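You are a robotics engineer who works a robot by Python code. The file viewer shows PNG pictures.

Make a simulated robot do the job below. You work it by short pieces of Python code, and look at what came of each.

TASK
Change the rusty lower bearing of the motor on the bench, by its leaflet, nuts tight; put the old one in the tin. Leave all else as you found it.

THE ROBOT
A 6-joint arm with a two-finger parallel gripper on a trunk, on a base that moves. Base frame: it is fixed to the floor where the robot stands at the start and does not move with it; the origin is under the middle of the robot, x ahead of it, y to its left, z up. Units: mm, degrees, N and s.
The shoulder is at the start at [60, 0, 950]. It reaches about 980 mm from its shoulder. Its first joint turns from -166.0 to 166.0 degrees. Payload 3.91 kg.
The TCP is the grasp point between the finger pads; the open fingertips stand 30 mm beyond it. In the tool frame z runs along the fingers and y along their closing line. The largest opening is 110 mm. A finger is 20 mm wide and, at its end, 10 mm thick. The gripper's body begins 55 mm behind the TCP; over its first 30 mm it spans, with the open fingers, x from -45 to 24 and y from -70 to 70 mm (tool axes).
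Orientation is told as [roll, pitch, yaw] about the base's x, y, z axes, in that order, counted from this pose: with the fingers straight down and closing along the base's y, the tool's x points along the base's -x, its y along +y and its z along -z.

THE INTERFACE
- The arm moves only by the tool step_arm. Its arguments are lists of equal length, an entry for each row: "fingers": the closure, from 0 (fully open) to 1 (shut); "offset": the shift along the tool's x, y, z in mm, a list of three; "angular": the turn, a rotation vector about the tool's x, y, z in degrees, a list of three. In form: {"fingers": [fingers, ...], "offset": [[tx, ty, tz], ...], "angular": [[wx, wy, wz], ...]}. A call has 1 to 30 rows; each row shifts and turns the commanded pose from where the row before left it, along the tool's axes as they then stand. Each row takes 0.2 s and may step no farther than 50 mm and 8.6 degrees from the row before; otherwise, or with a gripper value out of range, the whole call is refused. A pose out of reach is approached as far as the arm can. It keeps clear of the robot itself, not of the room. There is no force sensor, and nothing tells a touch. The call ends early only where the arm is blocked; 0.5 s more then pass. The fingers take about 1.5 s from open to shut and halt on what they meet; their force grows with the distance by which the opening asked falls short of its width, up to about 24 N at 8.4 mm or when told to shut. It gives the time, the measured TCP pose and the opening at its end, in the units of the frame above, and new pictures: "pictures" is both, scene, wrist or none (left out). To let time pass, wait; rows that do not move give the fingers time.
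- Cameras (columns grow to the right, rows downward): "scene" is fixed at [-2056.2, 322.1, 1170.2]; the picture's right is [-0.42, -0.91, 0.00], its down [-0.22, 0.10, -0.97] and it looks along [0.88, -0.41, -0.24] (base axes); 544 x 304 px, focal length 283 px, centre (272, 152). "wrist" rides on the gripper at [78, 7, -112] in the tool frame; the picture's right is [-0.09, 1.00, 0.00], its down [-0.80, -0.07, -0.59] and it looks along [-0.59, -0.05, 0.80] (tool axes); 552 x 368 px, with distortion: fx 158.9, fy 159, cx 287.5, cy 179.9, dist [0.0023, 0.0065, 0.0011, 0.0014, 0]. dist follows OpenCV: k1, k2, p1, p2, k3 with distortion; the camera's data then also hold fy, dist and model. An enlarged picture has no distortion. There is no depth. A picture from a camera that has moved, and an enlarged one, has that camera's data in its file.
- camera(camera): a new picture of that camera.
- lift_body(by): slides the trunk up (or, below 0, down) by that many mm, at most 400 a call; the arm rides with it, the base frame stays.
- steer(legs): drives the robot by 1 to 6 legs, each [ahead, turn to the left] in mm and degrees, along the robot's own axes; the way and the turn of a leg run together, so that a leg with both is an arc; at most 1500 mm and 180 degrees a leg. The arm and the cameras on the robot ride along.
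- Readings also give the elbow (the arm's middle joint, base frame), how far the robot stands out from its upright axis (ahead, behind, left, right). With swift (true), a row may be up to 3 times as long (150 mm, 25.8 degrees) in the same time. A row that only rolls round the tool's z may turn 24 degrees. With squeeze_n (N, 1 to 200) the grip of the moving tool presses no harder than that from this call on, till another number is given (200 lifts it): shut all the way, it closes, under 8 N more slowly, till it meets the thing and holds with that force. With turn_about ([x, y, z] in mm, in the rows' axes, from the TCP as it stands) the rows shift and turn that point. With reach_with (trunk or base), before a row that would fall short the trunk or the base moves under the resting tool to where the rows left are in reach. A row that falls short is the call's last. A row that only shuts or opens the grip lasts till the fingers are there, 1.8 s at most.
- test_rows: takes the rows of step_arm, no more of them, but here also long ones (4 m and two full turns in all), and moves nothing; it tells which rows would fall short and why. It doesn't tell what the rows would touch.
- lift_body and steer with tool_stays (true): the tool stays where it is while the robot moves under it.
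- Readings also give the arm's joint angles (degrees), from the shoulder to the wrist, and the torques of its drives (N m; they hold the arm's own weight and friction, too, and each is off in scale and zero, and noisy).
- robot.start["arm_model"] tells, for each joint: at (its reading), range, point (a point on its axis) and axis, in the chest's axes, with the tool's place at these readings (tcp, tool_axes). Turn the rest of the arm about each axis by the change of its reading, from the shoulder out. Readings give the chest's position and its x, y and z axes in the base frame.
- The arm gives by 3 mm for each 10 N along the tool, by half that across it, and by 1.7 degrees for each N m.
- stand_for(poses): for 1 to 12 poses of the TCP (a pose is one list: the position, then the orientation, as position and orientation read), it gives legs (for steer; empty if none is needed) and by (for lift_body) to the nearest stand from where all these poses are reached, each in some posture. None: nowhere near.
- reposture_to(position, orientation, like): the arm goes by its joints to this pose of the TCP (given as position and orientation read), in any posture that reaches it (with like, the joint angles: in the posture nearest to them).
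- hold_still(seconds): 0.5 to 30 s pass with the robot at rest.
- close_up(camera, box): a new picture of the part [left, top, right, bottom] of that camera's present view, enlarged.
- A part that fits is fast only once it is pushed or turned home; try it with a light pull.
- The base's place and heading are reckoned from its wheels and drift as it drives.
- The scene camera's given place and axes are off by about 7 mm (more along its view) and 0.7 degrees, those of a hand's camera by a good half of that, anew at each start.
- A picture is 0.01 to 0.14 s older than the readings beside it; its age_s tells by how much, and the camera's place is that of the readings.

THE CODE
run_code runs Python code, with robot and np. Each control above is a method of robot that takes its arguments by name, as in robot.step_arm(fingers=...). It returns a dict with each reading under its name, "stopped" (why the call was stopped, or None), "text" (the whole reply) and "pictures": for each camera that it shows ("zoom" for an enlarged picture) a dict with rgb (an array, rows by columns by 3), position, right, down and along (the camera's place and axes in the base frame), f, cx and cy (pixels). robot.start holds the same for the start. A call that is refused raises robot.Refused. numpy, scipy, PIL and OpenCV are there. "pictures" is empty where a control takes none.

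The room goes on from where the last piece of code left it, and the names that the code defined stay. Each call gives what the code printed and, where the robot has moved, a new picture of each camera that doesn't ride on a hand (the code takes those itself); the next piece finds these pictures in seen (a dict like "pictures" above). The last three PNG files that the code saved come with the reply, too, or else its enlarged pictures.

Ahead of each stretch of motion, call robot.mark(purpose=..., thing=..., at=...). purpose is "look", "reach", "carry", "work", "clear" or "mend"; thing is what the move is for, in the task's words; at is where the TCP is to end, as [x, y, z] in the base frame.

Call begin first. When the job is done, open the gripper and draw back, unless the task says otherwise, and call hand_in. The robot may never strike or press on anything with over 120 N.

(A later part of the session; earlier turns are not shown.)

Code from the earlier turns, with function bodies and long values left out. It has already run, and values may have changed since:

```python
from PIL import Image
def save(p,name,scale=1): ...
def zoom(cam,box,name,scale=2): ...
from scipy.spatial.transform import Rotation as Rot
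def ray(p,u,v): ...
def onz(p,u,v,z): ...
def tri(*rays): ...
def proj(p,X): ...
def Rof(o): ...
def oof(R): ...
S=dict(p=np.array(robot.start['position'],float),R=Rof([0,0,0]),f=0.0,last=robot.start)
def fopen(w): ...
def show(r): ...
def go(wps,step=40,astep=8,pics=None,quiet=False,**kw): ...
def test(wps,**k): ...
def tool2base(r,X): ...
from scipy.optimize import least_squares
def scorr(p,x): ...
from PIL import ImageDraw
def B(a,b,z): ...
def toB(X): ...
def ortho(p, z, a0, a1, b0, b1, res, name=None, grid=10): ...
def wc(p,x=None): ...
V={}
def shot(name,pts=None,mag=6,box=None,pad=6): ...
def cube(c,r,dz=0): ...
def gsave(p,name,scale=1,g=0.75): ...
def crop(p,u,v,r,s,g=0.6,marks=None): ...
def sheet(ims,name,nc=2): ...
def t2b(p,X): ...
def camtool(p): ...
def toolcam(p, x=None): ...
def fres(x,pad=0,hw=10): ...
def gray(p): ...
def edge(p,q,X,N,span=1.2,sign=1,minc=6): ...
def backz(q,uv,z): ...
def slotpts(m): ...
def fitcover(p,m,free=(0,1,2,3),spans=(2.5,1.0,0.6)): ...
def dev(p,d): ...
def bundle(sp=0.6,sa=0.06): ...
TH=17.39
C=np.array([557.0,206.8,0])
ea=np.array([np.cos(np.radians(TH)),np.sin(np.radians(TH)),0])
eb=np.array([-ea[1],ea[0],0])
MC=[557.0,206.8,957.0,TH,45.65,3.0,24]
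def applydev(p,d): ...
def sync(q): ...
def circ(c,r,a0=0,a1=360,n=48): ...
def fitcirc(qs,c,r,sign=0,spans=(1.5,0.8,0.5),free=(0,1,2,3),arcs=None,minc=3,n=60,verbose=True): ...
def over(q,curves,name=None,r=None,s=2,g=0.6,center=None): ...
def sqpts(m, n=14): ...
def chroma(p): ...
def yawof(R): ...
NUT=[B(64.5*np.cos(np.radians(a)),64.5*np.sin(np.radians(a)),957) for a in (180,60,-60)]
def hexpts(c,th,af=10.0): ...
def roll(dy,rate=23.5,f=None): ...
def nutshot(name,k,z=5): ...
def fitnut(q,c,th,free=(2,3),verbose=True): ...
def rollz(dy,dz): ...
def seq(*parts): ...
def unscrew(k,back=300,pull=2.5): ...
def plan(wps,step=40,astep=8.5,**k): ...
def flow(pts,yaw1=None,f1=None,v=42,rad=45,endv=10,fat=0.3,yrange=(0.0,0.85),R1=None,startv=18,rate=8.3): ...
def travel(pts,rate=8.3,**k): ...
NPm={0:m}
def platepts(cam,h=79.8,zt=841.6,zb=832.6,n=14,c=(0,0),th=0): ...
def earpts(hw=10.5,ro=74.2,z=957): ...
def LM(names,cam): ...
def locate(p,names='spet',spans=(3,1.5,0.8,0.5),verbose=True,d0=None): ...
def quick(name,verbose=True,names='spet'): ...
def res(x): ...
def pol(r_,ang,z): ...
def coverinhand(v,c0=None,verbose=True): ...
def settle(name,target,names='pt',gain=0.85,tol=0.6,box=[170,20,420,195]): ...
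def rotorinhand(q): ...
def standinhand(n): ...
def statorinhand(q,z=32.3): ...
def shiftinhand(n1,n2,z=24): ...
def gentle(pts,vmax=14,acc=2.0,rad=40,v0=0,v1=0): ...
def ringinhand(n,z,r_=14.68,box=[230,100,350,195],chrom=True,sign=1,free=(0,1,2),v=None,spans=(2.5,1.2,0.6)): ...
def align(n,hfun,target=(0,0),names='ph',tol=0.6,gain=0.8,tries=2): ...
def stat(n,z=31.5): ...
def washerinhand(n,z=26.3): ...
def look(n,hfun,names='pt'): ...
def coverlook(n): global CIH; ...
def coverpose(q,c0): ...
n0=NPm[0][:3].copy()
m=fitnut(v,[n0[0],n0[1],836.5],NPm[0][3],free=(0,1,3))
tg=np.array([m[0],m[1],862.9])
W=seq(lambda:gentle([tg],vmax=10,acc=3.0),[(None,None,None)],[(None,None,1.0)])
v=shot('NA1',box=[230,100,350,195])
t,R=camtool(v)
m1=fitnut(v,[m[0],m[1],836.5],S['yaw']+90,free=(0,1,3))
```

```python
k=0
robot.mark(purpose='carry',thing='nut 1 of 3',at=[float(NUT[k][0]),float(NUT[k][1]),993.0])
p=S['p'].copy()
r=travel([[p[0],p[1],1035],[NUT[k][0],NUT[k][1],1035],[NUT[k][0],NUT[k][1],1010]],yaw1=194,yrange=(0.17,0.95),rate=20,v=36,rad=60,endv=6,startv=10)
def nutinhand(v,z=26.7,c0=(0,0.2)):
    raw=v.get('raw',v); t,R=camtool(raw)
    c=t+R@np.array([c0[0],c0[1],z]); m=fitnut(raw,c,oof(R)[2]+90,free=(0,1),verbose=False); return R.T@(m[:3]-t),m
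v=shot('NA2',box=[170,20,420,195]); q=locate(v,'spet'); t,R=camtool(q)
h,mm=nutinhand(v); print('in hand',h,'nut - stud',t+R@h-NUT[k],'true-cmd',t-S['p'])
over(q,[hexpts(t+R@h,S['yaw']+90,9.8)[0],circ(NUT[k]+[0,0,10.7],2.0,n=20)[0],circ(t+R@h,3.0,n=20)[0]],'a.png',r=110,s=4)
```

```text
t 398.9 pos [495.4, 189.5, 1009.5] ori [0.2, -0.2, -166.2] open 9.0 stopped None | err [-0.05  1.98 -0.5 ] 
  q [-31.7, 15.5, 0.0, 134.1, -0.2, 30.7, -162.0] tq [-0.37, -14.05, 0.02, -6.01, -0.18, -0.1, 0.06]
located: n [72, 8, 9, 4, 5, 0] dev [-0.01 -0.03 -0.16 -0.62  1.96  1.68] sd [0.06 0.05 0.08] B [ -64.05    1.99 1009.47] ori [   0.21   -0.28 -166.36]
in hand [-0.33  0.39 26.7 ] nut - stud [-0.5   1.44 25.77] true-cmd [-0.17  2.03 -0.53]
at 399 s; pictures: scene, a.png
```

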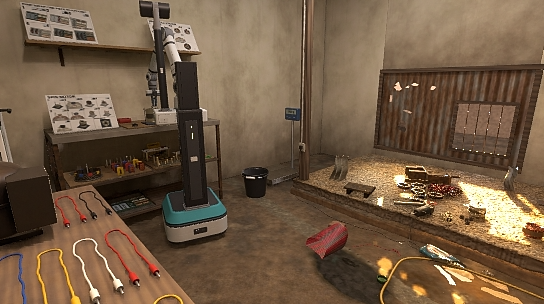

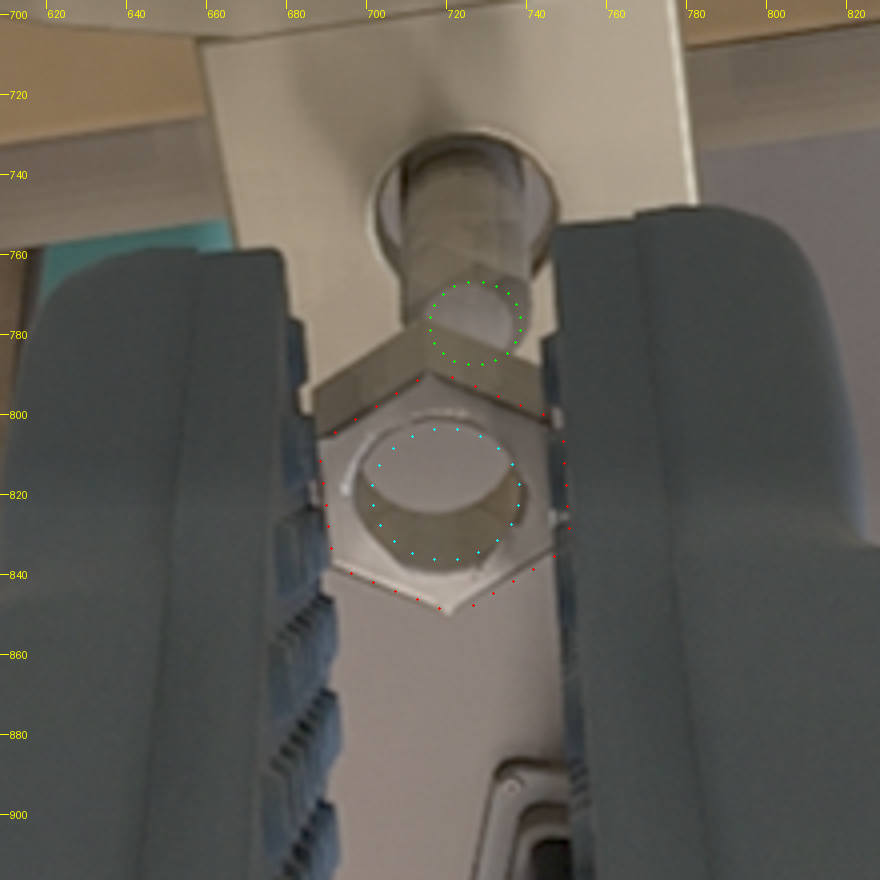

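```python
def holeinhand(v,z=26.7):
    raw=v.get('raw',v); t,R=camtool(raw); h,_=nutinhand(v,z)
    m=fitcirc([raw],t+R@h,3.4,0,spans=(0.6,0.4),free=(0,1,3),n=40,minc=2,verbose=False); return R.T@(m[:3]-t),m[3]
print(holeinhand(v))
NH=np.array([-0.35,0.3,26.7])
d=(NUT[k]-(t+R@NH))*[1,1,0]
tg=S['p']+0.7*d; tg[2]=1001.5
r=go(gentle([tg],vmax=4,acc=2.0)+[(None,None,None)])
v=shot('NA3',box=[170,20,420,195]); q=locate(v,'spet'); t,R=camtool(q)
print('nut - stud',t+R@NH-NUT[k],'true-cmd',t-S['p'])
over(q,[hexpts(t+R@NH,S['yaw']+90,9.8)[0],circ(NUT[k]+[0,0,10.7],2.0,n=20)[0],circ(t+R@NH,3.4,n=20)[0]],'a.png',r=110,s=4)
```

```text
(array([-0.51,  0.17, 26.7 ]), np.float64(3.44521091464432))
t 400.4 pos [494.4, 187.0, 1001.9] ori [0.2, -0.2, -166.2] open 9.0 stopped None | err [-1.43  0.55  0.4 ] 
  q [-31.4, 16.4, 0.0, 134.6, -0.3, 29.2, -162.3] tq [-0.94, -13.38, -0.11, -6.04, -0.15, -0.05, 0.1]
located: n [69, 7, 8, 1, 6, 0] dev [-0.01 -0.03 -0.19 -1.68  0.81  1.2 ] sd [0.05 0.05 0.08] B [ -65.33   -0.1  1001.73] ori [   0.25   -0.31 -166.37]
nut - stud [-1.15 -0.86 18.03] true-cmd [-1.14  0.73  0.23]
at 400 s; pictures: scene, a.png
```

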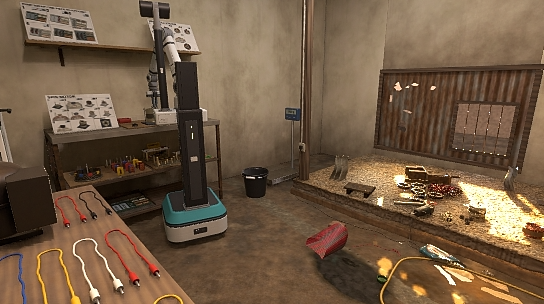

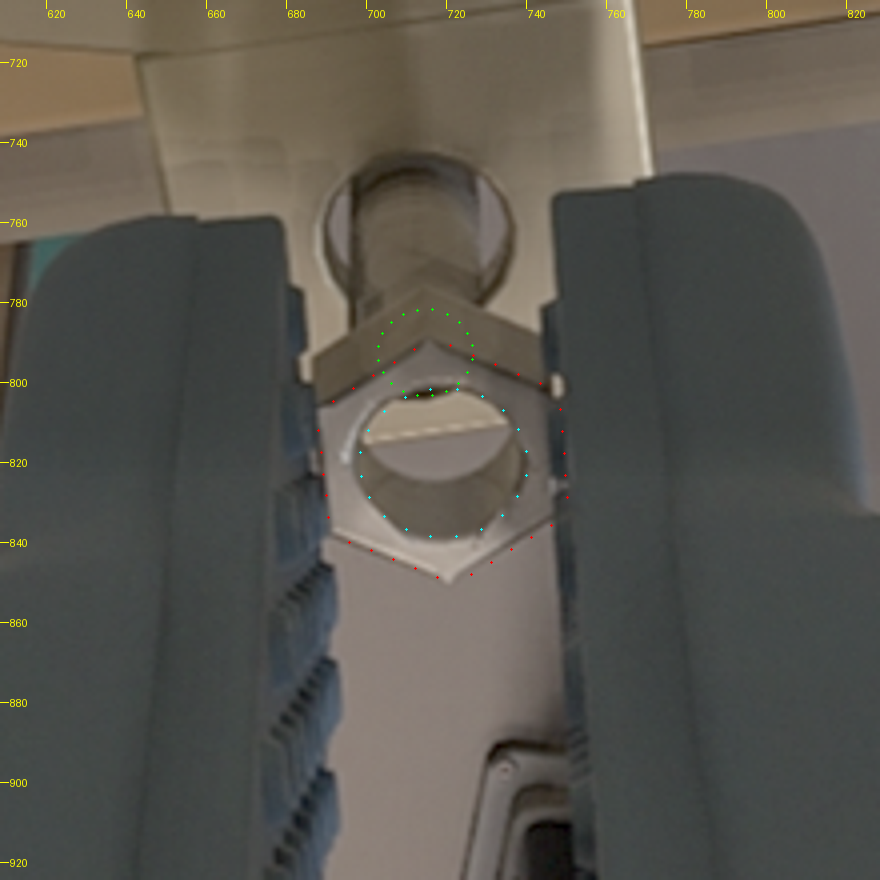

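```python
NH=np.array([-0.45,0.2,26.7])
def nutlook(n,k,names='spet',pic=True):
    v=shot(n,box=[170,20,420,195]); q=locate(v,names,verbose=False); t,R=camtool(q)
    print('nut - stud',t+R@NH-NUT[k],'tcp - stud',t-NUT[k],'true-cmd',t-S['p'],'yaw',oof(R)[2],'sd',q['sd'])
    if pic: over(q,[hexpts(t+R@NH,S['yaw']+90,9.8)[0],circ(NUT[k]+[0,0,10.7],2.0,n=20)[0],circ(t+R@NH,3.4,n=20)[0]],'a.png',r=110,s=4)
    return q,t,R
d=(NUT[k]-(t+R@NH))*[1,1,0]
p1=S['p']+0.7*d+[0,0,-1.0]; p2=p1.copy(); p2[2]=995.5
r=go([(p1,None,None)]+seq([(p1,None,None)],lambda:gentle([p2],vmax=2,acc=1.0))[1:]+[(None,None,None)])
q,t,R=nutlook('NA4',k)
```

```text
t 401.6 pos [495.3, 188.3, 997.2] ori [0.2, -0.2, -166.2] open 9.0 stopped None | err [-1.42  1.3   1.7 ] 
  q [-31.5, 17.4, 0.0, 134.6, -0.3, 28.3, -162.1] tq [-0.5, -13.49, 0.09, -6.2, -0.06, 0.0, 0.05]
nut - stud [-0.11  0.63 12.37] tcp - stud [ 0.37  1.07 39.07] true-cmd [-0.9   1.59  0.57] yaw -166.38104923615356 sd [0.04 0.04 0.08]
at 402 s; pictures: scene, a.png
```

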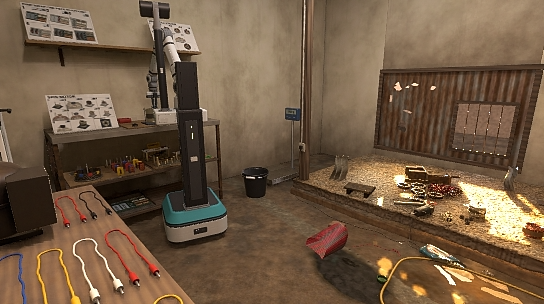

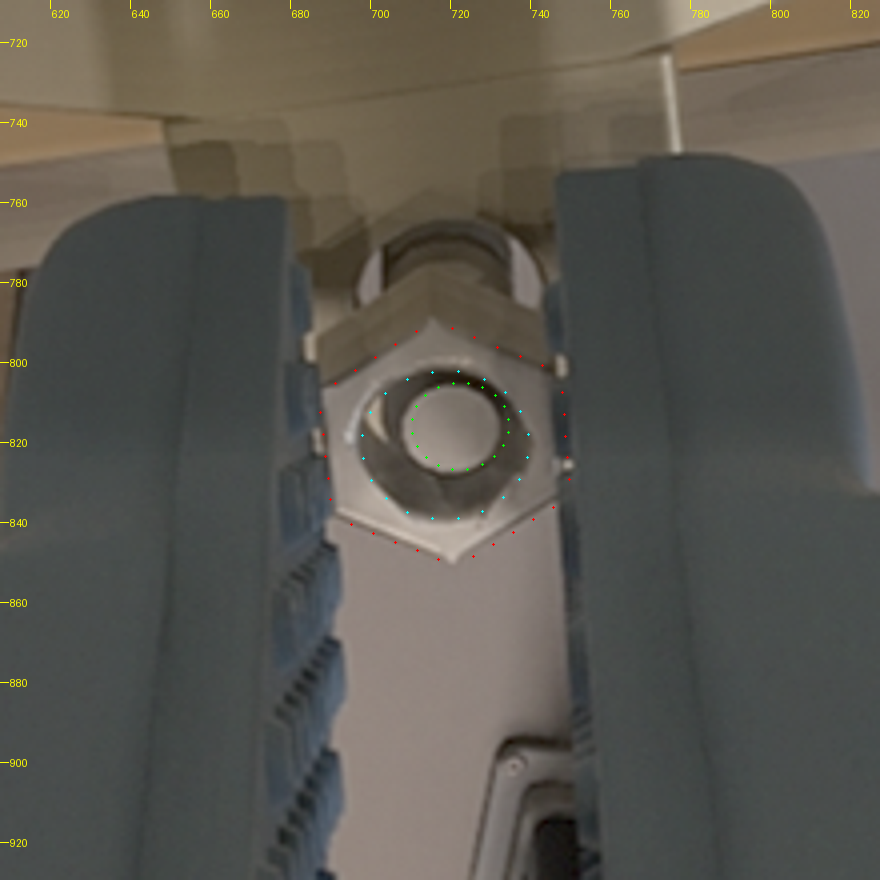

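```python
robot.mark(purpose='work',thing='nut 1 of 3',at=[float(NUT[k][0]),float(NUT[k][1]),988.5])
p2=S['p']+[0.2,-0.7,0]; p2[2]=990.8
r=go(gentle([p2],vmax=2,acc=1.0)+[(None,None,None)])
q,t,R=nutlook('NA5',k,pic=False)
r=go(rollz(-324,-0.6))
q,t,R=nutlook('NA6',k)
print(nutinhand(q))
```

```text
t 402.7 pos [495.5, 188.2, 993.8] ori [0.1, -0.3, -166.2] open 9.0 stopped None | err [-1.42  1.9   3.  ] 
  q [-31.3, 17.9, 0.0, 134.5, 0.0, 28.0, -162.6] tq [0.47, -12.04, -0.07, -5.49, -0.34, -0.3, 0.02]
nut - stud [0.37 0.26 9.87] tcp - stud [ 0.89  0.63 36.57] true-cmd [-0.58  1.85  2.77] yaw -166.37109040450912 sd [0.04 0.04 0.07]
t 406.1 pos [494.9, 187.1, 991.1] ori [0.0, 0.0, -130.0] open 9.0 stopped None | err [-2.02  0.8   0.9 ] 
  q [-31.3, 17.8, 0.0, 134.8, 0.0, 27.2, 161.2] tq [0.34, -11.87, -0.17, -4.55, -0.55, -0.08, 0.09]
nut - stud [0.28 0.55 8.65] tcp - stud [ 0.37  1.02 35.35] true-cmd [-1.09  2.24  2.15] yaw -130.09106744239529 sd [0.04 0.04 0.07]
(array([ 0.03,  0.09, 26.7 ]), array([496.6 , 187.34, 963.94, -39.91]))
at 406 s; pictures: scene, a.png
```

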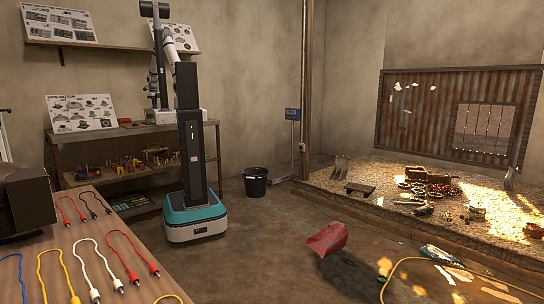

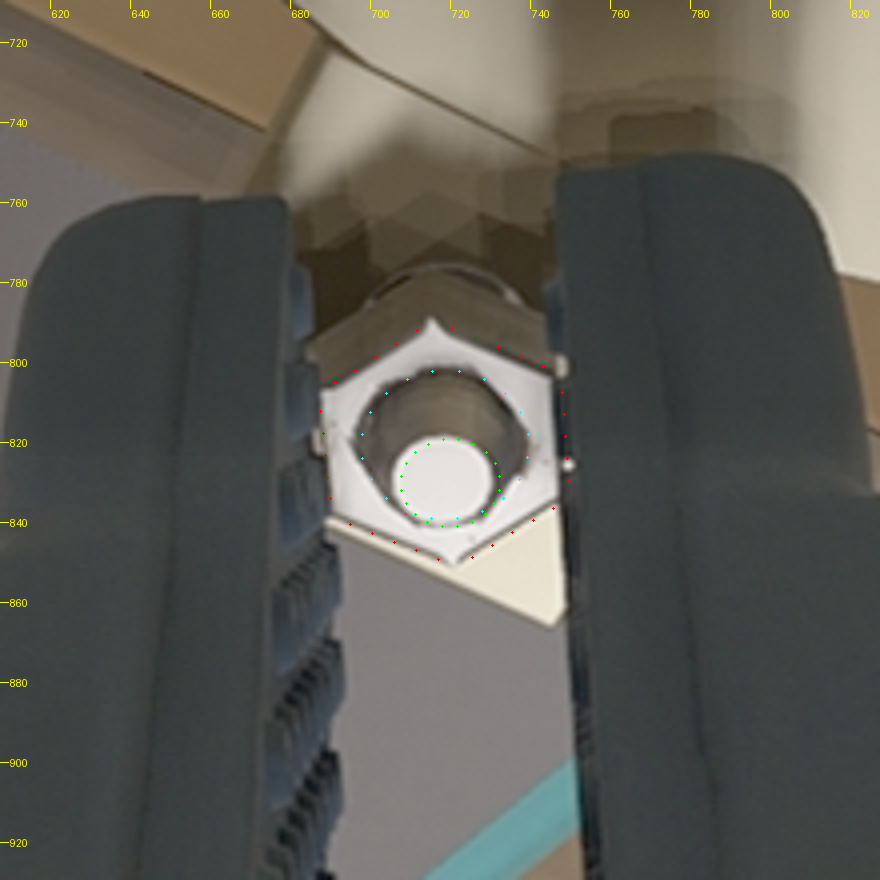

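```python
hN={0:8.7}; tin={0:324}
def nutheight(q,k,h0):
    """nut's top over the ear, from its hexagon on the stud's axis"""
    m=fitnut(q,NUT[k]+[0,0,h0],S['yaw']+90,free=(2,),verbose=False); return m[2]-957
def screw(k,back=300,fwd=None,dxy=(0,0),push=1.2,zoff=0.6,name='n'):
    fwd=back if fwd is None else fwd
    zn=957+hN[k]+26.4-zoff
    W=seq([(None,None,fopen(17))],lambda:rollz(back,np.array([dxy[0],dxy[1],zn-S['p'][2]])),[(None,None,1.0)],lambda:rollz(-fwd,-push))
    r=go(W,quiet=True); tin[k]+=fwd; hN[k]-=fwd/360
    q=locate(shot(name,box=[170,20,420,195]),'spet',verbose=False); t,R=camtool(q)
    print('in %.0f'%tin[k],'open',r['opening'],'tcp-stud',t-NUT[k],'true-cmd',t-S['p'],'h pred %.2f meas %.2f'%(hN[k],nutheight(q,k,hN[k])),'yaw %.1f/%.1f'%(r['orientation'][2],S['yaw']),'tq',r['joint torques'])
    return q
print(nutheight(q,k,8.7))
q=screw(0,dxy=(-0.2,-0.9))
q=screw(0)
t,R=camtool(q)
over(q,[hexpts(NUT[k]+[0,0,hN[k]],S['yaw']+90,9.8)[0],circ(NUT[k]+[0,0,10.7],2.0,n=20)[0]],'a.png',r=110,s=4)
```

```text
8.60893150767754
in 624 open 9.0 tcp-stud [ 0.19  0.49 33.81] true-cmd [-1.08  2.61  0.51] h pred 7.87 meas 6.94 yaw -130.3/-130.0 tq [1.23, -13.52, -0.1, -5.56, -0.57, 0.06, 0.14]
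in 924 open 9.0 tcp-stud [ 0.71  1.18 33.26] true-cmd [-0.55  3.3   0.8 ] h pred 7.03 meas 6.40 yaw -130.3/-130.0 tq [1.23, -14.6, 0.25, -5.78, -0.57, -0.02, 0.09]
at 421 s; pictures: scene, a.png
```

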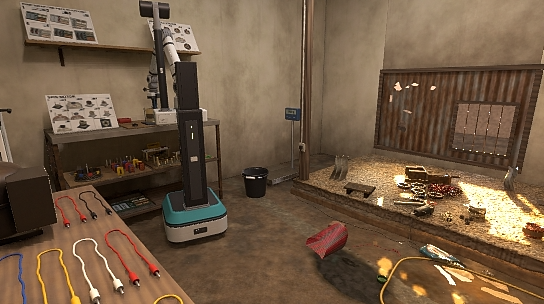

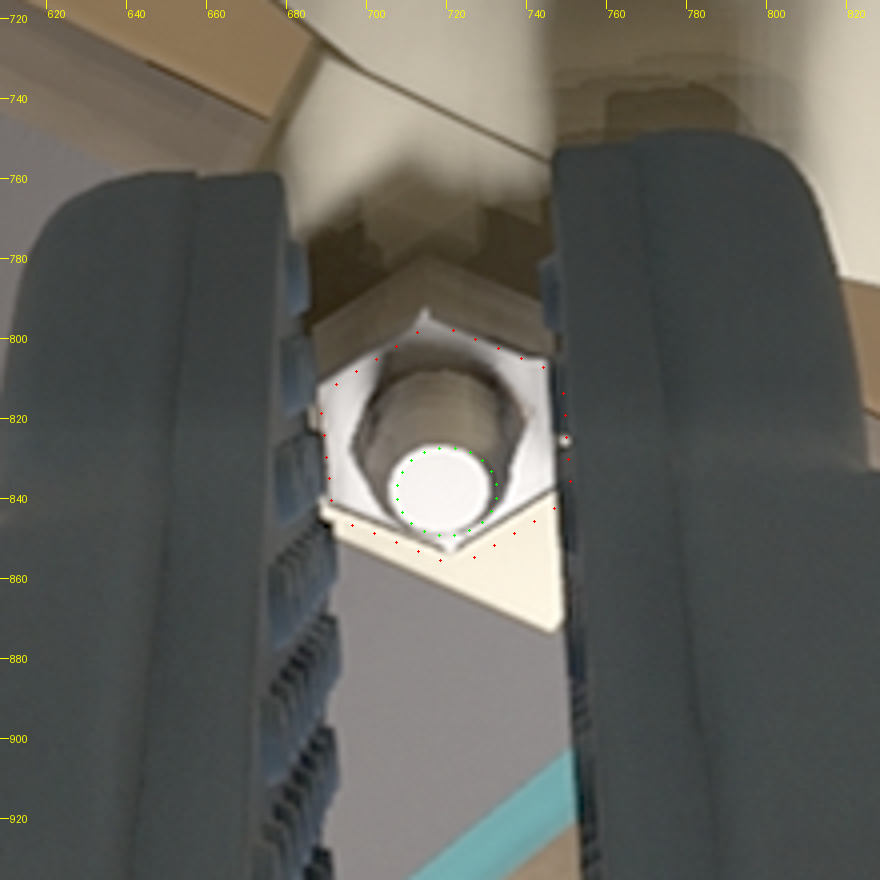

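```python
def feel(k,back=300,pieces=(94,94,112),dxy=(0,0),push=1.0,zoff=0.6,name='n'):
    zn=957+max(hN[k],5.4)+26.4-zoff
    W=seq([(None,None,fopen(17))],lambda:rollz(back,np.array([dxy[0],dxy[1],zn-S['p'][2]])),[(None,None,1.0)],lambda:rollz(-pieces[0],-push))
    hit=False
    for i,a in enumerate(pieces):
        r=go(W if i==0 else roll(-a),quiet=True); tin[k]+=a; hN[k]-=a/360
        print('  in %.0f'%tin[k],'open',r['opening'],'yaw %.1f/%.1f'%(r['orientation'][2],S['yaw']),'tq',r['joint torques'])
        if r['opening']>9.35: hit=True; break
    q=locate(shot(name,box=[170,20,420,195]),'spet',verbose=False); t,R=camtool(q)
    print('tcp-stud',t-NUT[k],'true-cmd',t-S['p'],'h pred %.2f meas %.2f'%(hN[k],nutheight(q,k,max(5,hN[k]))))
    over(q,[hexpts(NUT[k]+[0,0,5],S['yaw']+90,9.8)[0],circ(NUT[k]+[0,0,10.7],2.0,n=20)[0]],'a.png',r=110,s=4)
    return q,hit
hN[0]=6.6
q,hit=feel(0,dxy=(-0.2,-0.3))
```

```text
in 1018 open 9.0 yaw 75.7/76.0 tq [-0.82, -12.99, -0.08, -5.37, -0.29, -0.22, 0.09]
  in 1112 open 9.0 yaw -18.2/-18.0 tq [1.75, -13.2, 0.17, -5.37, -0.94, -0.28, 0.05]
  in 1224 open 9.0 yaw -130.2/-130.0 tq [1.72, -13.48, 0.14, -3.35, -1.08, 0.8, 0.12]
tcp-stud [ 0.55  1.09 32.51] true-cmd [-0.51  3.51  1.11] h pred 5.77 meas 4.91
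at 430 s; pictures: scene, a.png
```

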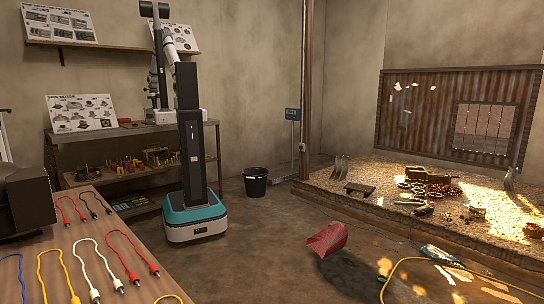

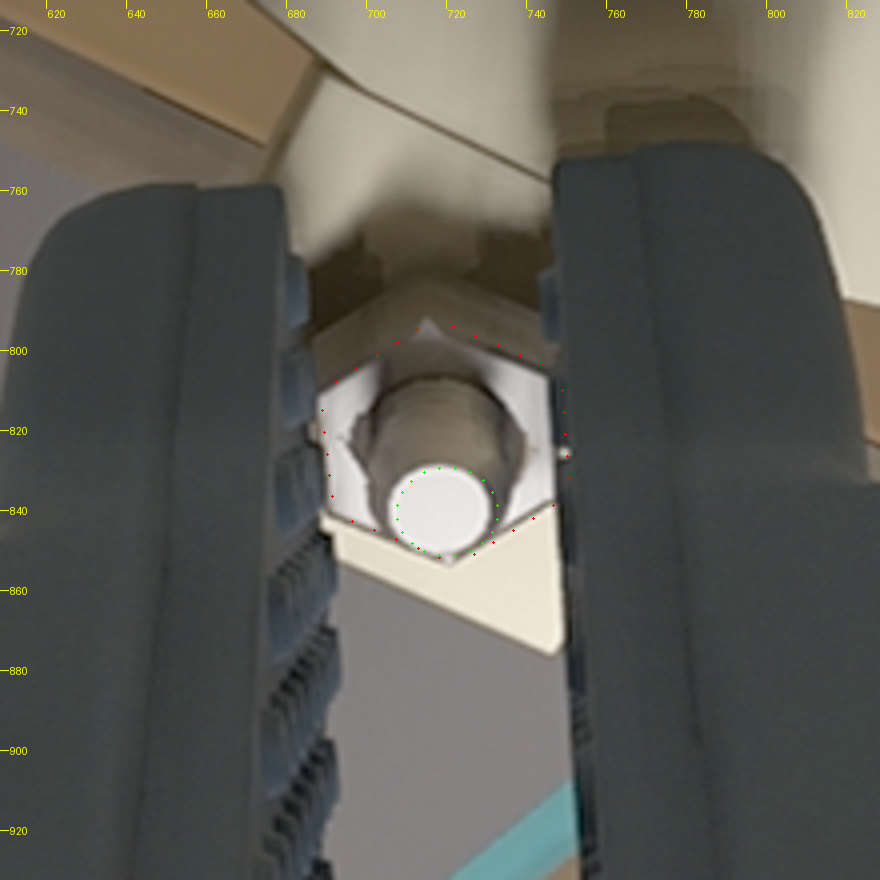

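```python
dxy=NUT[0][:2]+[0.2,-1.5]-S['p'][:2]; print(dxy)
q,hit=feel(0,pieces=(47,47,47,47,47,65),dxy=dxy,push=0.6)
```

```text
[-0.87  0.92]
  in 1271 open 9.0 yaw 122.8/123.0 tq [-0.46, -12.06, 0.06, -5.65, -0.11, -0.1, 0.07]
  in 1318 open 9.0 yaw 76.0/76.0 tq [0.02, -13.17, -0.03, -4.84, -0.28, 0.42, 0.01]
  in 1365 open 9.0 yaw 29.0/29.0 tq [-0.29, -12.0, -0.05, -4.09, -0.43, 0.39, 0.11]
  in 1412 open 9.0 yaw -18.2/-18.0 tq [-1.02, -13.51, -0.12, -5.6, -0.33, -0.06, 0.11]
  in 1459 open 9.0 yaw -65.1/-65.0 tq [-1.75, -14.3, 0.16, -5.07, 0.14, -0.07, 0.11]
  in 1524 open 9.4 yaw -130.0/-130.0 tq [-2.4, -14.05, 0.04, -5.97, 0.3, -0.35, 0.18]
tcp-stud [ 0.84  0.87 31.22] true-cmd [0.64 2.37 0.26] h pred 4.93 meas 4.93
at 439 s; pictures: scene, a.png
```

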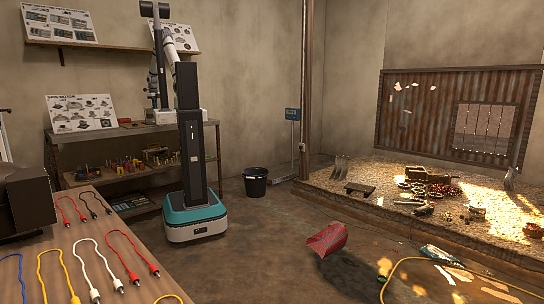

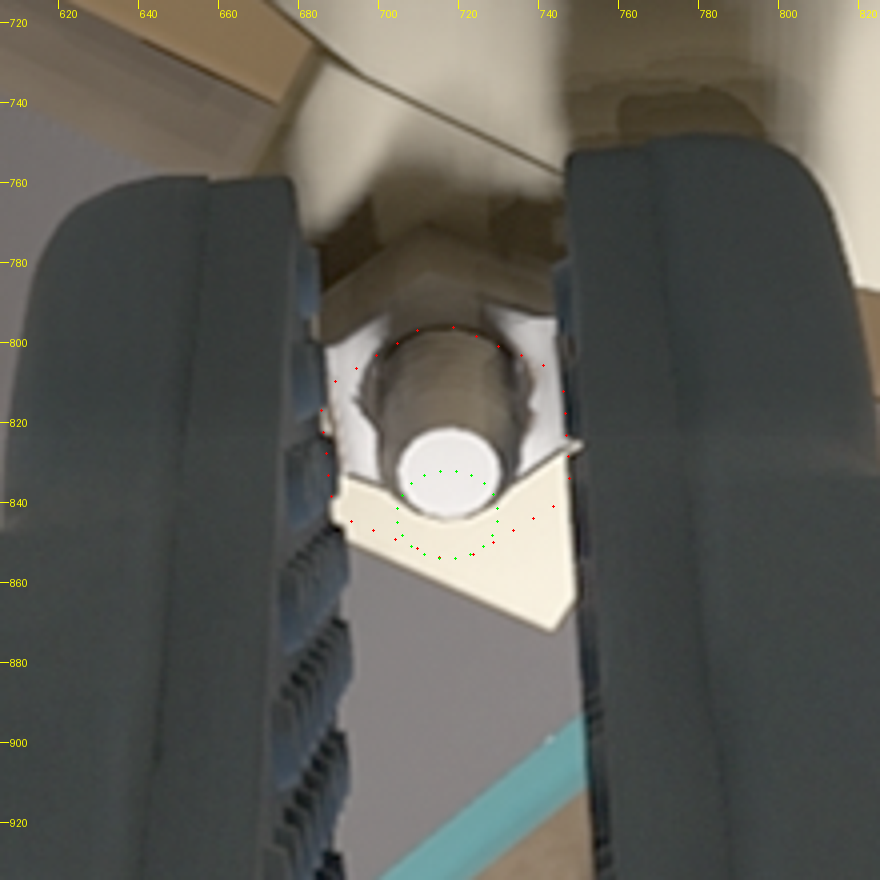

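```python
v=V['n']
for nm in ['s','p','pt','e','spet']:
    try:
        print(nm,end=' '); qq=locate(v,nm)
    except Exception as e: print(nm,e)
print('reading',toB(camtool(v)[0]),oof(camtool(v)[1]))
vv=shot('NA7',box=[130,0,450,195],mag=5); qq=locate(vv,'s')
im=Image.fromarray(np.clip(255*(qq['rgb']/255.)**0.7,0,255).astype(np.uint8)); d=ImageDraw.Draw(im)
for L in LM('spet',qq['position']):
    for x,y in proj(wc(qq),L[0]): d.ellipse([x-1.5,y-1.5,x+1.5,y+1.5],fill='red')
im.save('a.png')
```

```text
s located: n [56] dev [-0.07  0.13  0.07 -0.24  2.15 -0.54] sd [0.05 0.05 0.13] B [-63.39   0.57 988.37] ori [   0.07   -0.38 -130.05]
p located: n [13] dev [ 0.03  0.03  0.03 -1.32  0.93  1.02] sd [0.36 0.24 0.76] B [-64.78  -0.27 989.93] ori [   0.08   -0.23 -130.08]
pt located: n [13, 12, 0, 2] dev [ 0.03  0.08  0.05 -1.44  1.02  0.05] sd [0.09 0.11 0.16] B [-64.88  -0.15 988.96] ori [   0.04   -0.26 -130.07]
e located: n [10] dev [0.01 0.01 0.06 0.22 1.33 1.86] sd [0.13 0.19 0.23] B [-63.19  -0.34 990.77] ori [   0.11   -0.24 -130.05]
spet located: n [57, 9, 5, 2, 0, 1] dev [-0.16  0.12  0.06 -0.29  2.14 -0.68] sd [0.04 0.05 0.11] B [-63.44   0.58 988.22] ori [   0.14   -0.44 -130.06]
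reading [-63.8   -1.55 988.91] [   0.12   -0.24 -130.11]
located: n [50] dev [-0.07  0.15  0.1  -0.28  1.91 -1.45] sd [0.05 0.06 0.14] B [-63.5    0.35 987.46] ori [   0.05   -0.39 -130.01]
at 439 s; pictures: a.png
```

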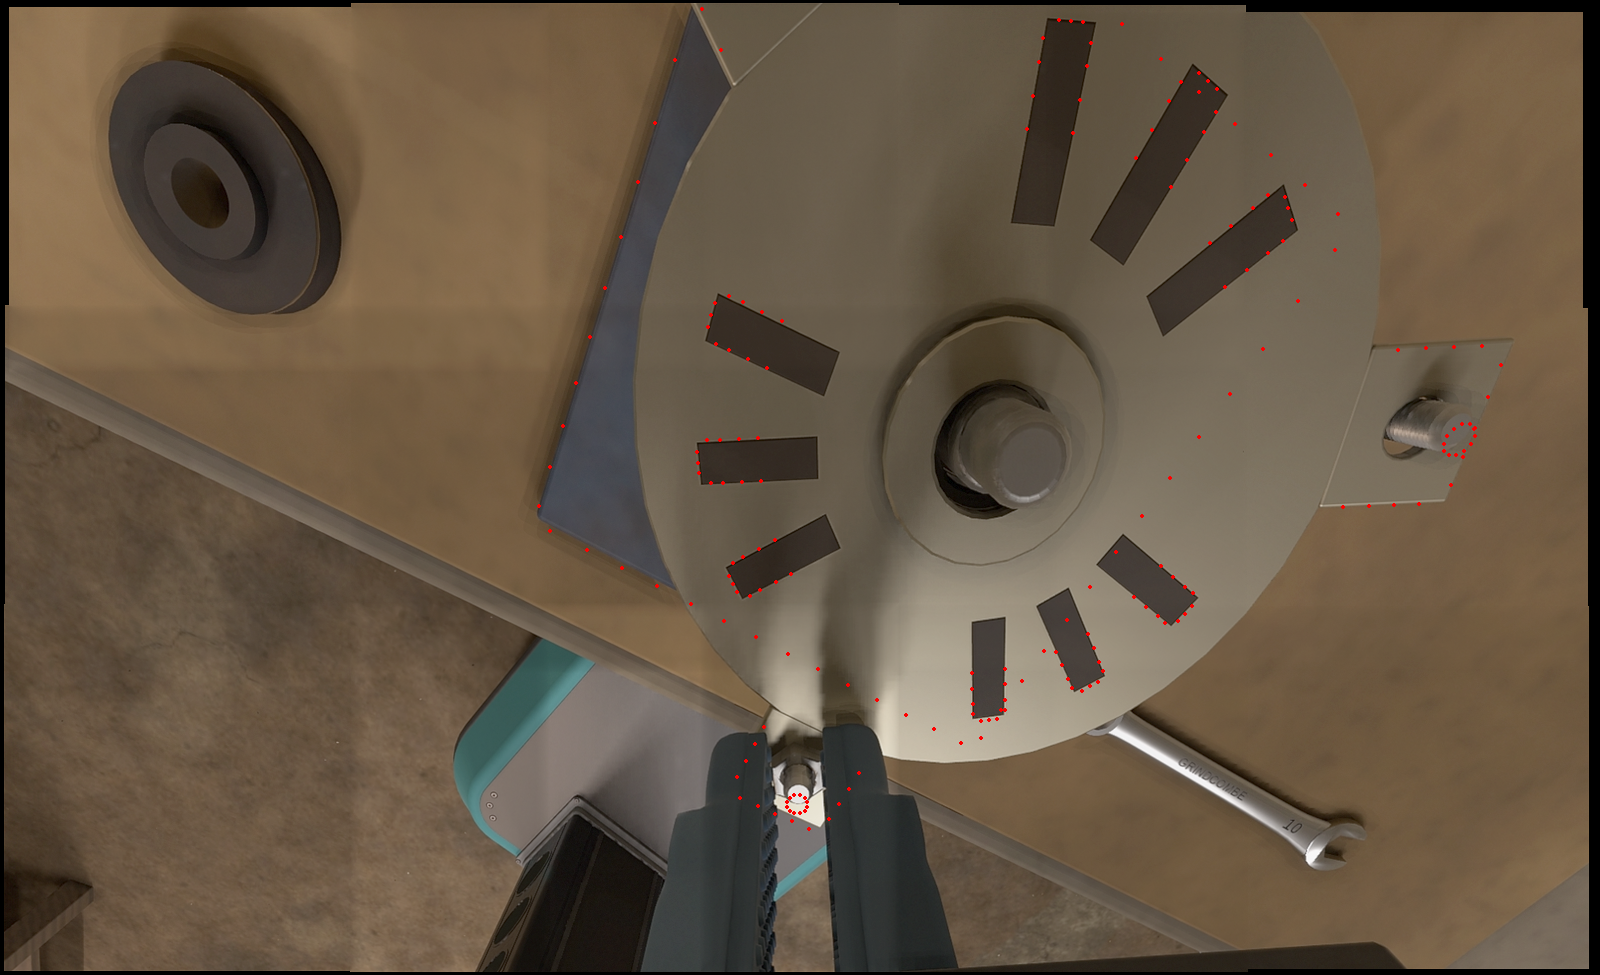

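```python
def cover6(q,x0=None,verbose=True):
    X0,N0=slotpts([0,0,0,TH,45.65,3.0,24]); x=np.array([C[0],C[1],957,0,0,0.]) if x0 is None else np.array(x0,float); w=wc(q)
    def pose(x): return Rot.from_rotvec(x[3:],degrees=True).as_matrix(),x[:3]
    for sp in(3,1.5,0.7,0.5):
        R,t=pose(x); uv,ok=edge(q,w,X0@R.T+t,N0@R.T,sp,1)
        def rs(x):
            R,t=pose(x); qq={k:w[k] for k in('f','cx','cy')}; qq['position']=R.T@(w['position']-t)
            for k in('right','down','along'): qq[k]=R.T@w[k]
            return ((backz(qq,uv,0)-X0)*N0).sum(1)[ok]
        s=least_squares(rs,x,loss='cauchy',f_scale=0.1*sp+0.02); x=s.x
    if verbose: print('cover',toB(x[:3]),'tilt about a,b %.2f %.2f rot %.2f'%(x[3:5]@ea[:2],x[3:5]@eb[:2],x[5]),'n',(abs(s.fun)<0.12).sum())
    return x
for nm in ['B','CB13','NA2','NA4','NA6','n','NA7']:
    print(nm,end=' '); qq=locate(V[nm],'pt',verbose=False); print('sd',qq['sd'],end=' '); cover6(qq)
vv=shot('NA8',box=[200,0,470,195],mag=6); qq=locate(vv,'pt'); cover6(qq)
ims=[over(qq,[circ(NUT[j]+[0,0,10.7],2.0,n=16)[0],circ(NUT[j],4.5,n=30)[0]],r=75,s=4) for j in (0,2)]
ims.append(over(qq,[circ([C[0],C[1],981.9],5,n=24)[0],circ([C[0],C[1],961],8,n=30)[0]],r=150,s=2)); sheet(ims,'a.png',3)
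```

```text
B sd [0.1  0.13 0.17] cover [ -0.03  -0.05 956.75] tilt about a,b -0.05 -0.01 rot -0.00 n 99
CB13 sd [0.09 0.13 0.17] cover [  0.48   0.18 958.13] tilt about a,b -0.12 -0.01 rot 0.05 n 99
NA2 sd [0.11 0.1  0.17] cover [  0.05   0.03 956.62] tilt about a,b -0.01 0.10 rot 0.20 n 72
NA4 sd [0.1  0.08 0.15] cover [  0.08   0.11 956.78] tilt about a,b -0.08 0.09 rot 0.24 n 69
NA6 sd [0.09 0.11 0.17] cover [  0.13   0.15 956.83] tilt about a,b -0.11 0.08 rot 0.23 n 88
n sd [0.09 0.11 0.16] cover [ -1.3   -0.24 958.34] tilt about a,b 0.29 -1.79 rot 0.19 n 85
NA7 sd [0.12 0.14 0.25] cover [ -1.22  -0.19 958.46] tilt about a,b 0.31 -1.86 rot 0.21 n 99
located: n [14, 12, 0, 2] dev [-0.12  0.01  0.02 -0.86  1.55  1.54] sd [0.1  0.11 0.2 ] B [-64.16   0.19 990.45] ori [   0.19   -0.33 -130.09]
cover [ -0.57  -0.02 959.87] tilt about a,b 0.11 -1.93 rot 0.17 n 99
at 439 s; pictures: a.png
```

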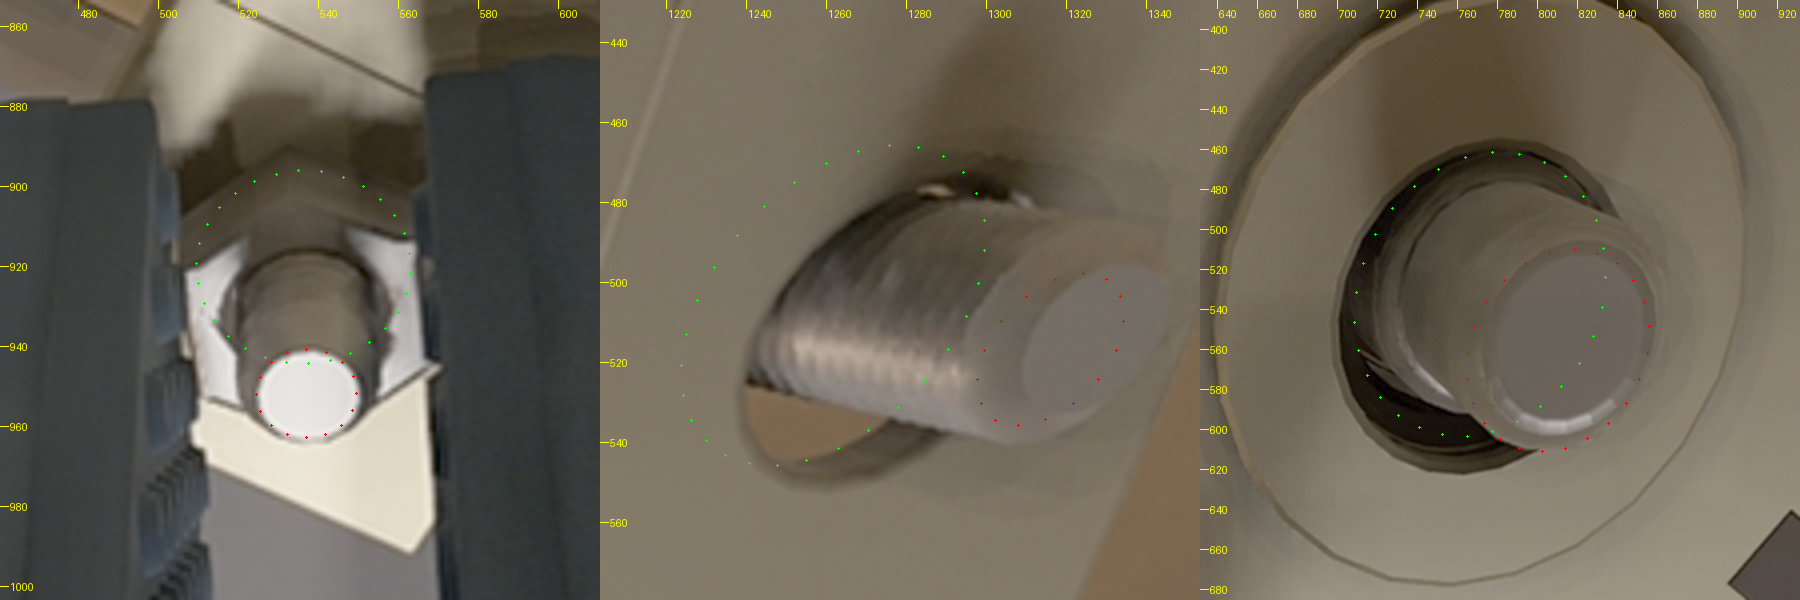

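```python
for nm in ['C','G','H','I','J','K','L','N1','N2','CV','CV2']:
    try:
        print(nm,end=' '); qq=locate(V[nm],'pt',verbose=False); t,R=camtool(qq); print('tcp',toB(t),'yaw %.0f'%oof(R)[2],end=' '); cover6(qq)
    except Exception as e: print(e)
```

```text
C tcp [  0.07   0.91 993.35] yaw -42 cover [ -0.13  -0.1  956.82] tilt about a,b 0.04 0.01 rot -0.02 n 60
G tcp [ -63.52   -0.41 1003.13] yaw -103 cover [ -0.02   0.02 956.9 ] tilt about a,b -0.04 -0.04 rot 0.01 n 99
H tcp [-65.76   0.68 988.52] yaw -103 cover [ -0.     0.01 957.03] tilt about a,b -0.13 0.00 rot -0.01 n 78
I tcp [-64.53  -0.05 988.43] yaw -103 cover [  0.06   0.09 957.22] tilt about a,b -0.12 0.01 rot -0.02 n 79
J tcp [-64.44  -0.33 987.84] yaw -62 cover [  0.    -0.02 956.61] tilt about a,b 0.05 -0.10 rot 0.07 n 85
K tcp [-64.57   0.03 988.28] yaw -170 cover [ -0.13   0.02 956.41] tilt about a,b -0.05 -0.03 rot -0.02 n 66
L tcp [ -63.84   -0.81 1012.98] yaw -170 cover [  0.03   0.02 957.05] tilt about a,b 0.01 -0.04 rot 0.02 n 66
N1 tcp [  29.88   55.86 1001.16] yaw -103 cover [  0.35   1.93 960.73] tilt about a,b 1.70 1.70 rot 0.12 n 10
N2 tcp [  31.21  -55.35 1000.08] yaw -103 cover [  0.1   -0.01 956.99] tilt about a,b 0.01 0.05 rot -0.03 n 99
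CV tcp [ 12.22 -21.51 995.83] yaw -43 cover [ -0.04   0.08 957.02] tilt about a,b -0.02 -0.03 rot 0.05 n 99
CV2 tcp [ 12.4  -21.48 951.21] yaw -43 cover [ -0.01   0.07 956.92] tilt about a,b -0.01 0.06 rot 0.06 n 99
at 439 s; pictures: none, as the robot has not moved
```

```python
def nutvstip(nm,k,h0,th0=None,pic=True):
    qq=locate(V[nm],'pt',verbose=False); t,R=camtool(qq)
    tip=fitcirc([qq],NUT[k]+[0,0,10.7],2.05,0,spans=(1.0,0.6,0.4),free=(0,1),n=36,verbose=False)
    best=None
    for h in np.arange(h0-1.5,h0+1.6,0.5):
      for dth in (-6,0,6):
        th=(oof(R)[2]+90 if th0 is None else th0)+dth
        m=np.r_[tip[:2],957+h,th]
        for sp in (0.6,0.4):
            X,N=hexpts(m[:3],m[3],9.8); uv,ok=edge(qq,wc(qq),X,N,sp,0,3)
            def rs(x):
                X,N=hexpts(np.r_[m[:2],x[0]],x[1],9.8); return ((backz(wc(qq),uv,x[0])-X)*N).sum(1)[ok]
            s=least_squares(rs,m[2:],loss='cauchy',f_scale=0.08); m[2:]=s.x
        sc=(abs(s.fun)<0.1).sum()
        if best is None or sc>best[0]: best=(sc,m.copy())
    m=best[1]; print(nm,'nut top %.2f angle %.1f (mod 60 vs TH %.1f) n %d'%(m[2]-957,m[3],(m[3]-TH)%60,best[0]),'tcp z',t[2].round(2))
    return over(qq,[hexpts(m[:3],m[3],9.8)[0],circ(tip[:3],2.05,n=20)[0]],r=55,s=4)
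ims=[nutvstip(n_,0,h_) for n_,h_ in (('H',5),('I',5),('J',5.1),('NA6',8.3),('n',4.5),('NA8',4.5))]
sheet(ims,'a.png',3)
```

```text
H nut top 4.79 angle -8.6 (mod 60 vs TH 34.0) n 17 tcp z 988.52
I nut top 4.54 angle -7.8 (mod 60 vs TH 34.9) n 14 tcp z 988.43
J nut top 4.81 angle 25.9 (mod 60 vs TH 8.5) n 22 tcp z 987.84
NA6 nut top 8.69 angle -46.5 (mod 60 vs TH 56.1) n 11 tcp z 992.31
n nut top 3.97 angle -47.2 (mod 60 vs TH 55.4) n 11 tcp z 988.96
NA8 nut top 4.55 angle -43.9 (mod 60 vs TH 58.7) n 13 tcp z 990.45
at 439 s; pictures: a.png
```

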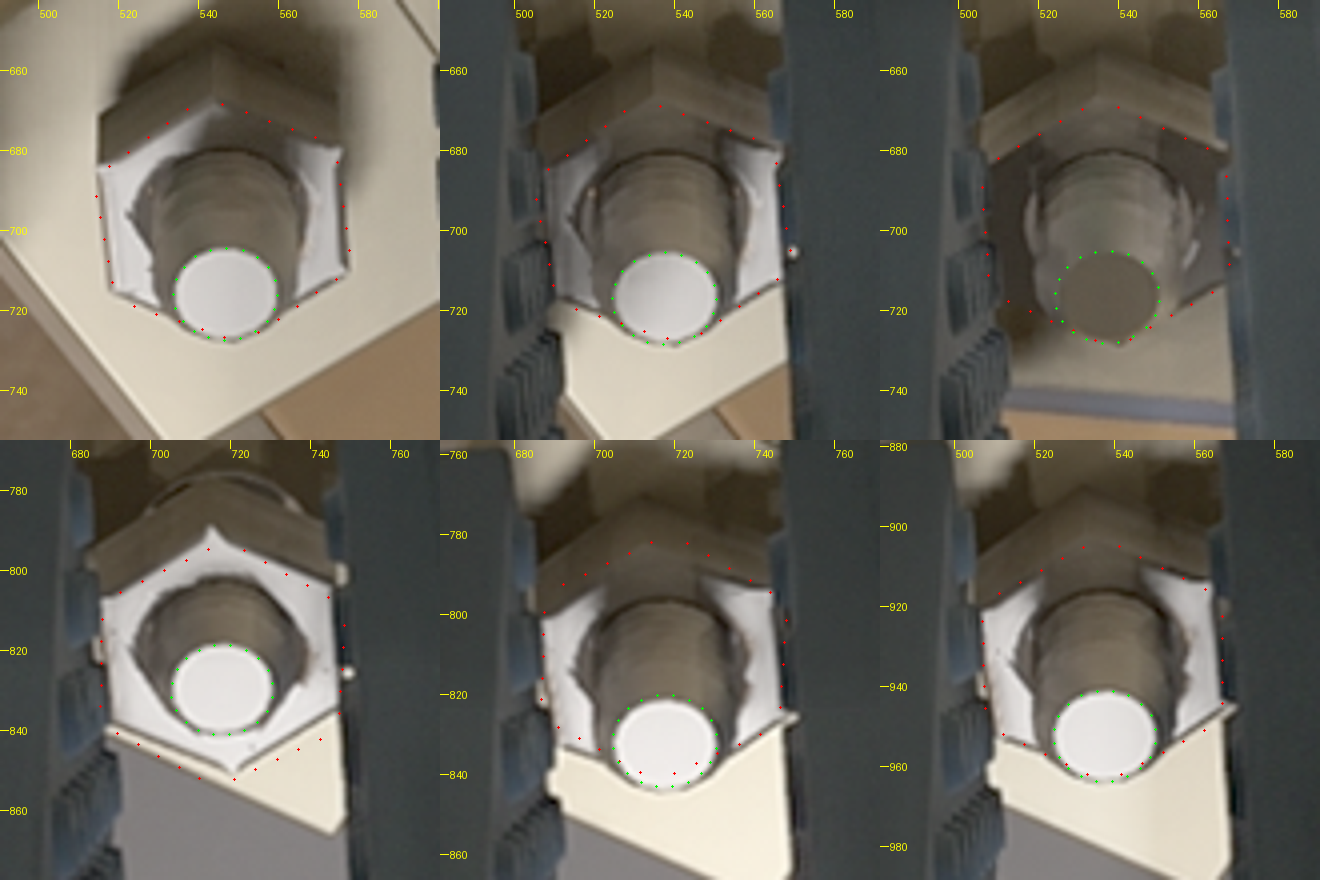

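```python
r=go([(None,S['R']@Rot.from_rotvec([0,0,8],degrees=True).as_matrix(),None),(None,None,None)]); S['yaw']-=8; tin[0]+=8
v=shot('NA9',box=[170,0,440,195]); qq=locate(v,'pt'); cover6(qq); i1=nutvstip('NA9',0,4.7,th0=-44)
r=go([(None,None,fopen(19))])
v=shot('NA10',box=[170,0,440,195]); qq=locate(v,'pt'); cover6(qq); i2=nutvstip('NA10',0,4.7,th0=-46)
sheet([i1,i2],'a.png',2)
```

```text
t 439.9 pos [495.4, 186.8, 989.3] ori [-0.1, 0.0, -138.2] open 9.5 stopped None | err [-0.25  0.78  1.33] 
  q [-31.3, 18.1, 0.0, 135.0, 0.1, 27.0, 169.2] tq [-1.03, -14.34, -0.13, -6.04, 0.3, 0.16, 0.19]
located: n [12, 12, 0, 4] dev [ 0.03 -0.05 -0.03 -0.77  0.8   1.71] sd [0.1  0.1  0.17] B [-64.51  -0.06 989.47] ori [  -0.13   -0.27 -138.1 ]
cover [ -1.07  -0.13 958.62] tilt about a,b 0.32 -1.70 rot 0.22 n 92
NA9 nut top 4.50 angle -53.3 (mod 60 vs TH 49.3) n 18 tcp z 989.47
t 440.4 pos [494.5, 187.9, 990.2] ori [0.0, 0.0, -138.3] open 19.4 stopped None | err [-1.15  1.88  2.23] 
  q [-31.5, 18.0, 0.0, 135.0, -0.1, 27.0, 169.7] tq [-0.55, -13.88, -0.11, -6.11, -0.07, 0.02, 0.06]
located: n [13, 12, 0, 3] dev [ 0.02  0.06  0.06 -0.8   0.99  0.72] sd [0.11 0.11 0.19] B [-65.75   0.73 990.05] ori [  -0.05   -0.12 -138.29]
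cover [ -1.27  -0.21 958.58] tilt about a,b 0.30 -1.96 rot 0.17 n 92
NA10 nut top 4.36 angle -51.2 (mod 60 vs TH 51.5) n 17 tcp z 990.05
at 440 s; pictures: scene, a.png
```

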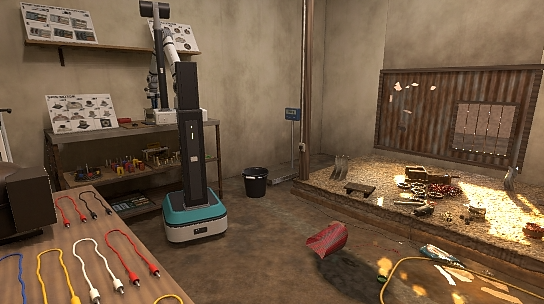

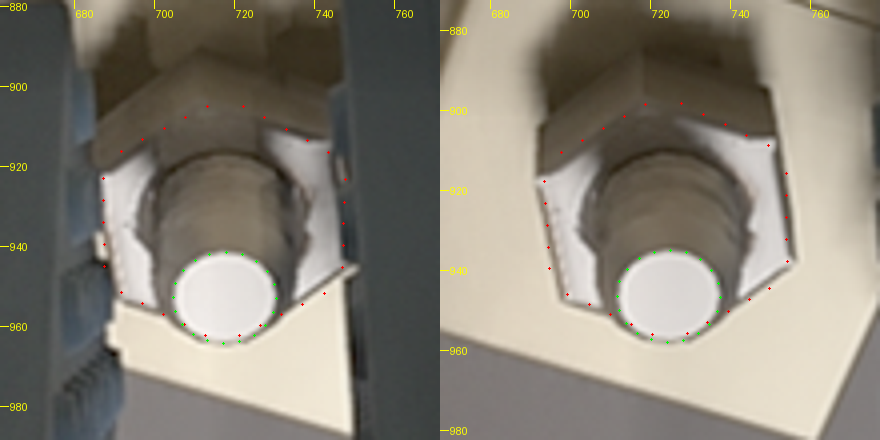

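```python
robot.mark(purpose='mend',thing='nut 1 of 3',at=[float(NUT[0][0]),float(NUT[0][1]),988.5])
r=go(seq([(None,None,1.0)],lambda:roll(70))); tin[0]-=70
v=shot('NA11',box=[170,0,440,195]); qq=locate(v,'pt'); x=cover6(qq); i1=nutvstip('NA11',0,4.7)
i1.save('a.png')
```

```text
t 441.9 pos [494.8, 187.3, 989.0] ori [0.0, 0.0, -68.2] open 9.5 stopped None | err [-0.85  1.28  1.03] 
  q [-31.2, 18.1, 0.0, 135.0, 0.1, 26.8, 99.3] tq [-0.68, -12.48, -0.08, -4.3, -0.34, 0.23, 0.09]
located: n [25, 10, 7, 0] dev [ 0.07  0.02 -0.08 -0.69 -0.07  1.23] sd [0.09 0.11 0.15] B [-64.5    0.19 989.95] ori [ -0.01  -0.08 -68.33]
cover [ -0.14   0.17 957.38] tilt about a,b -0.09 -0.42 rot 0.10 n 95
NA11 nut top 4.56 angle 21.1 (mod 60 vs TH 3.7) n 15 tcp z 989.95
at 442 s; pictures: scene, a.png
```

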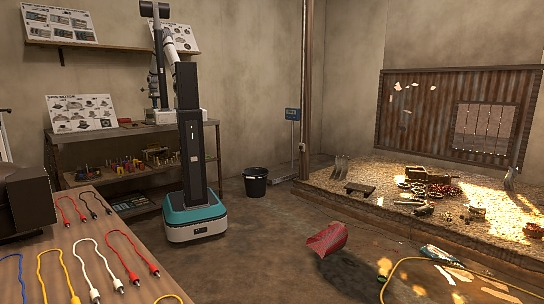

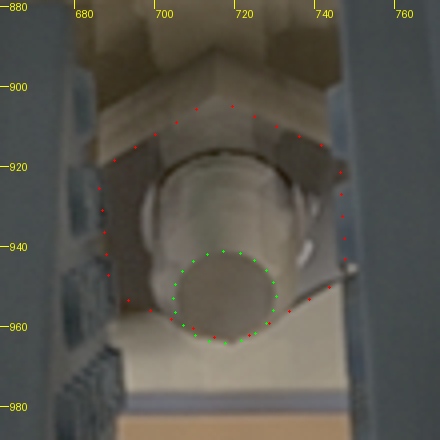

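```python
r=go(seq(lambda:roll(23),[(None,None,fopen(19))])); tin[0]-=23
v=shot('NA12',box=[170,0,440,195]); qq=locate(v,'pt'); x=cover6(qq); i1=nutvstip('NA12',0,4.7)
i1.save('a.png'); print(S['yaw'],tin)
```

```text
t 442.5 pos [495.0, 187.4, 988.8] ori [0.1, 0.1, -45.0] open 19.3 stopped None | err [-0.65  1.38  0.83] 
  q [-31.2, 18.1, 0.0, 135.1, 0.2, 26.7, 76.0] tq [-0.53, -13.57, 0.01, -6.06, -0.17, -0.03, 0.15]
located: n [30, 10, 3, 0] dev [ 0.04  0.12 -0.03 -0.87 -0.09  0.69] sd [0.11 0.09 0.15] B [-64.33   0.08 989.72] ori [  0.08   0.   -45.02]
cover [  0.01   0.02 957.03] tilt about a,b 0.05 -0.08 rot 0.09 n 57
NA12 nut top 5.63 angle 40.4 (mod 60 vs TH 23.1) n 14 tcp z 989.72
-45 {0: 1439}
at 443 s; pictures: scene, a.png
```

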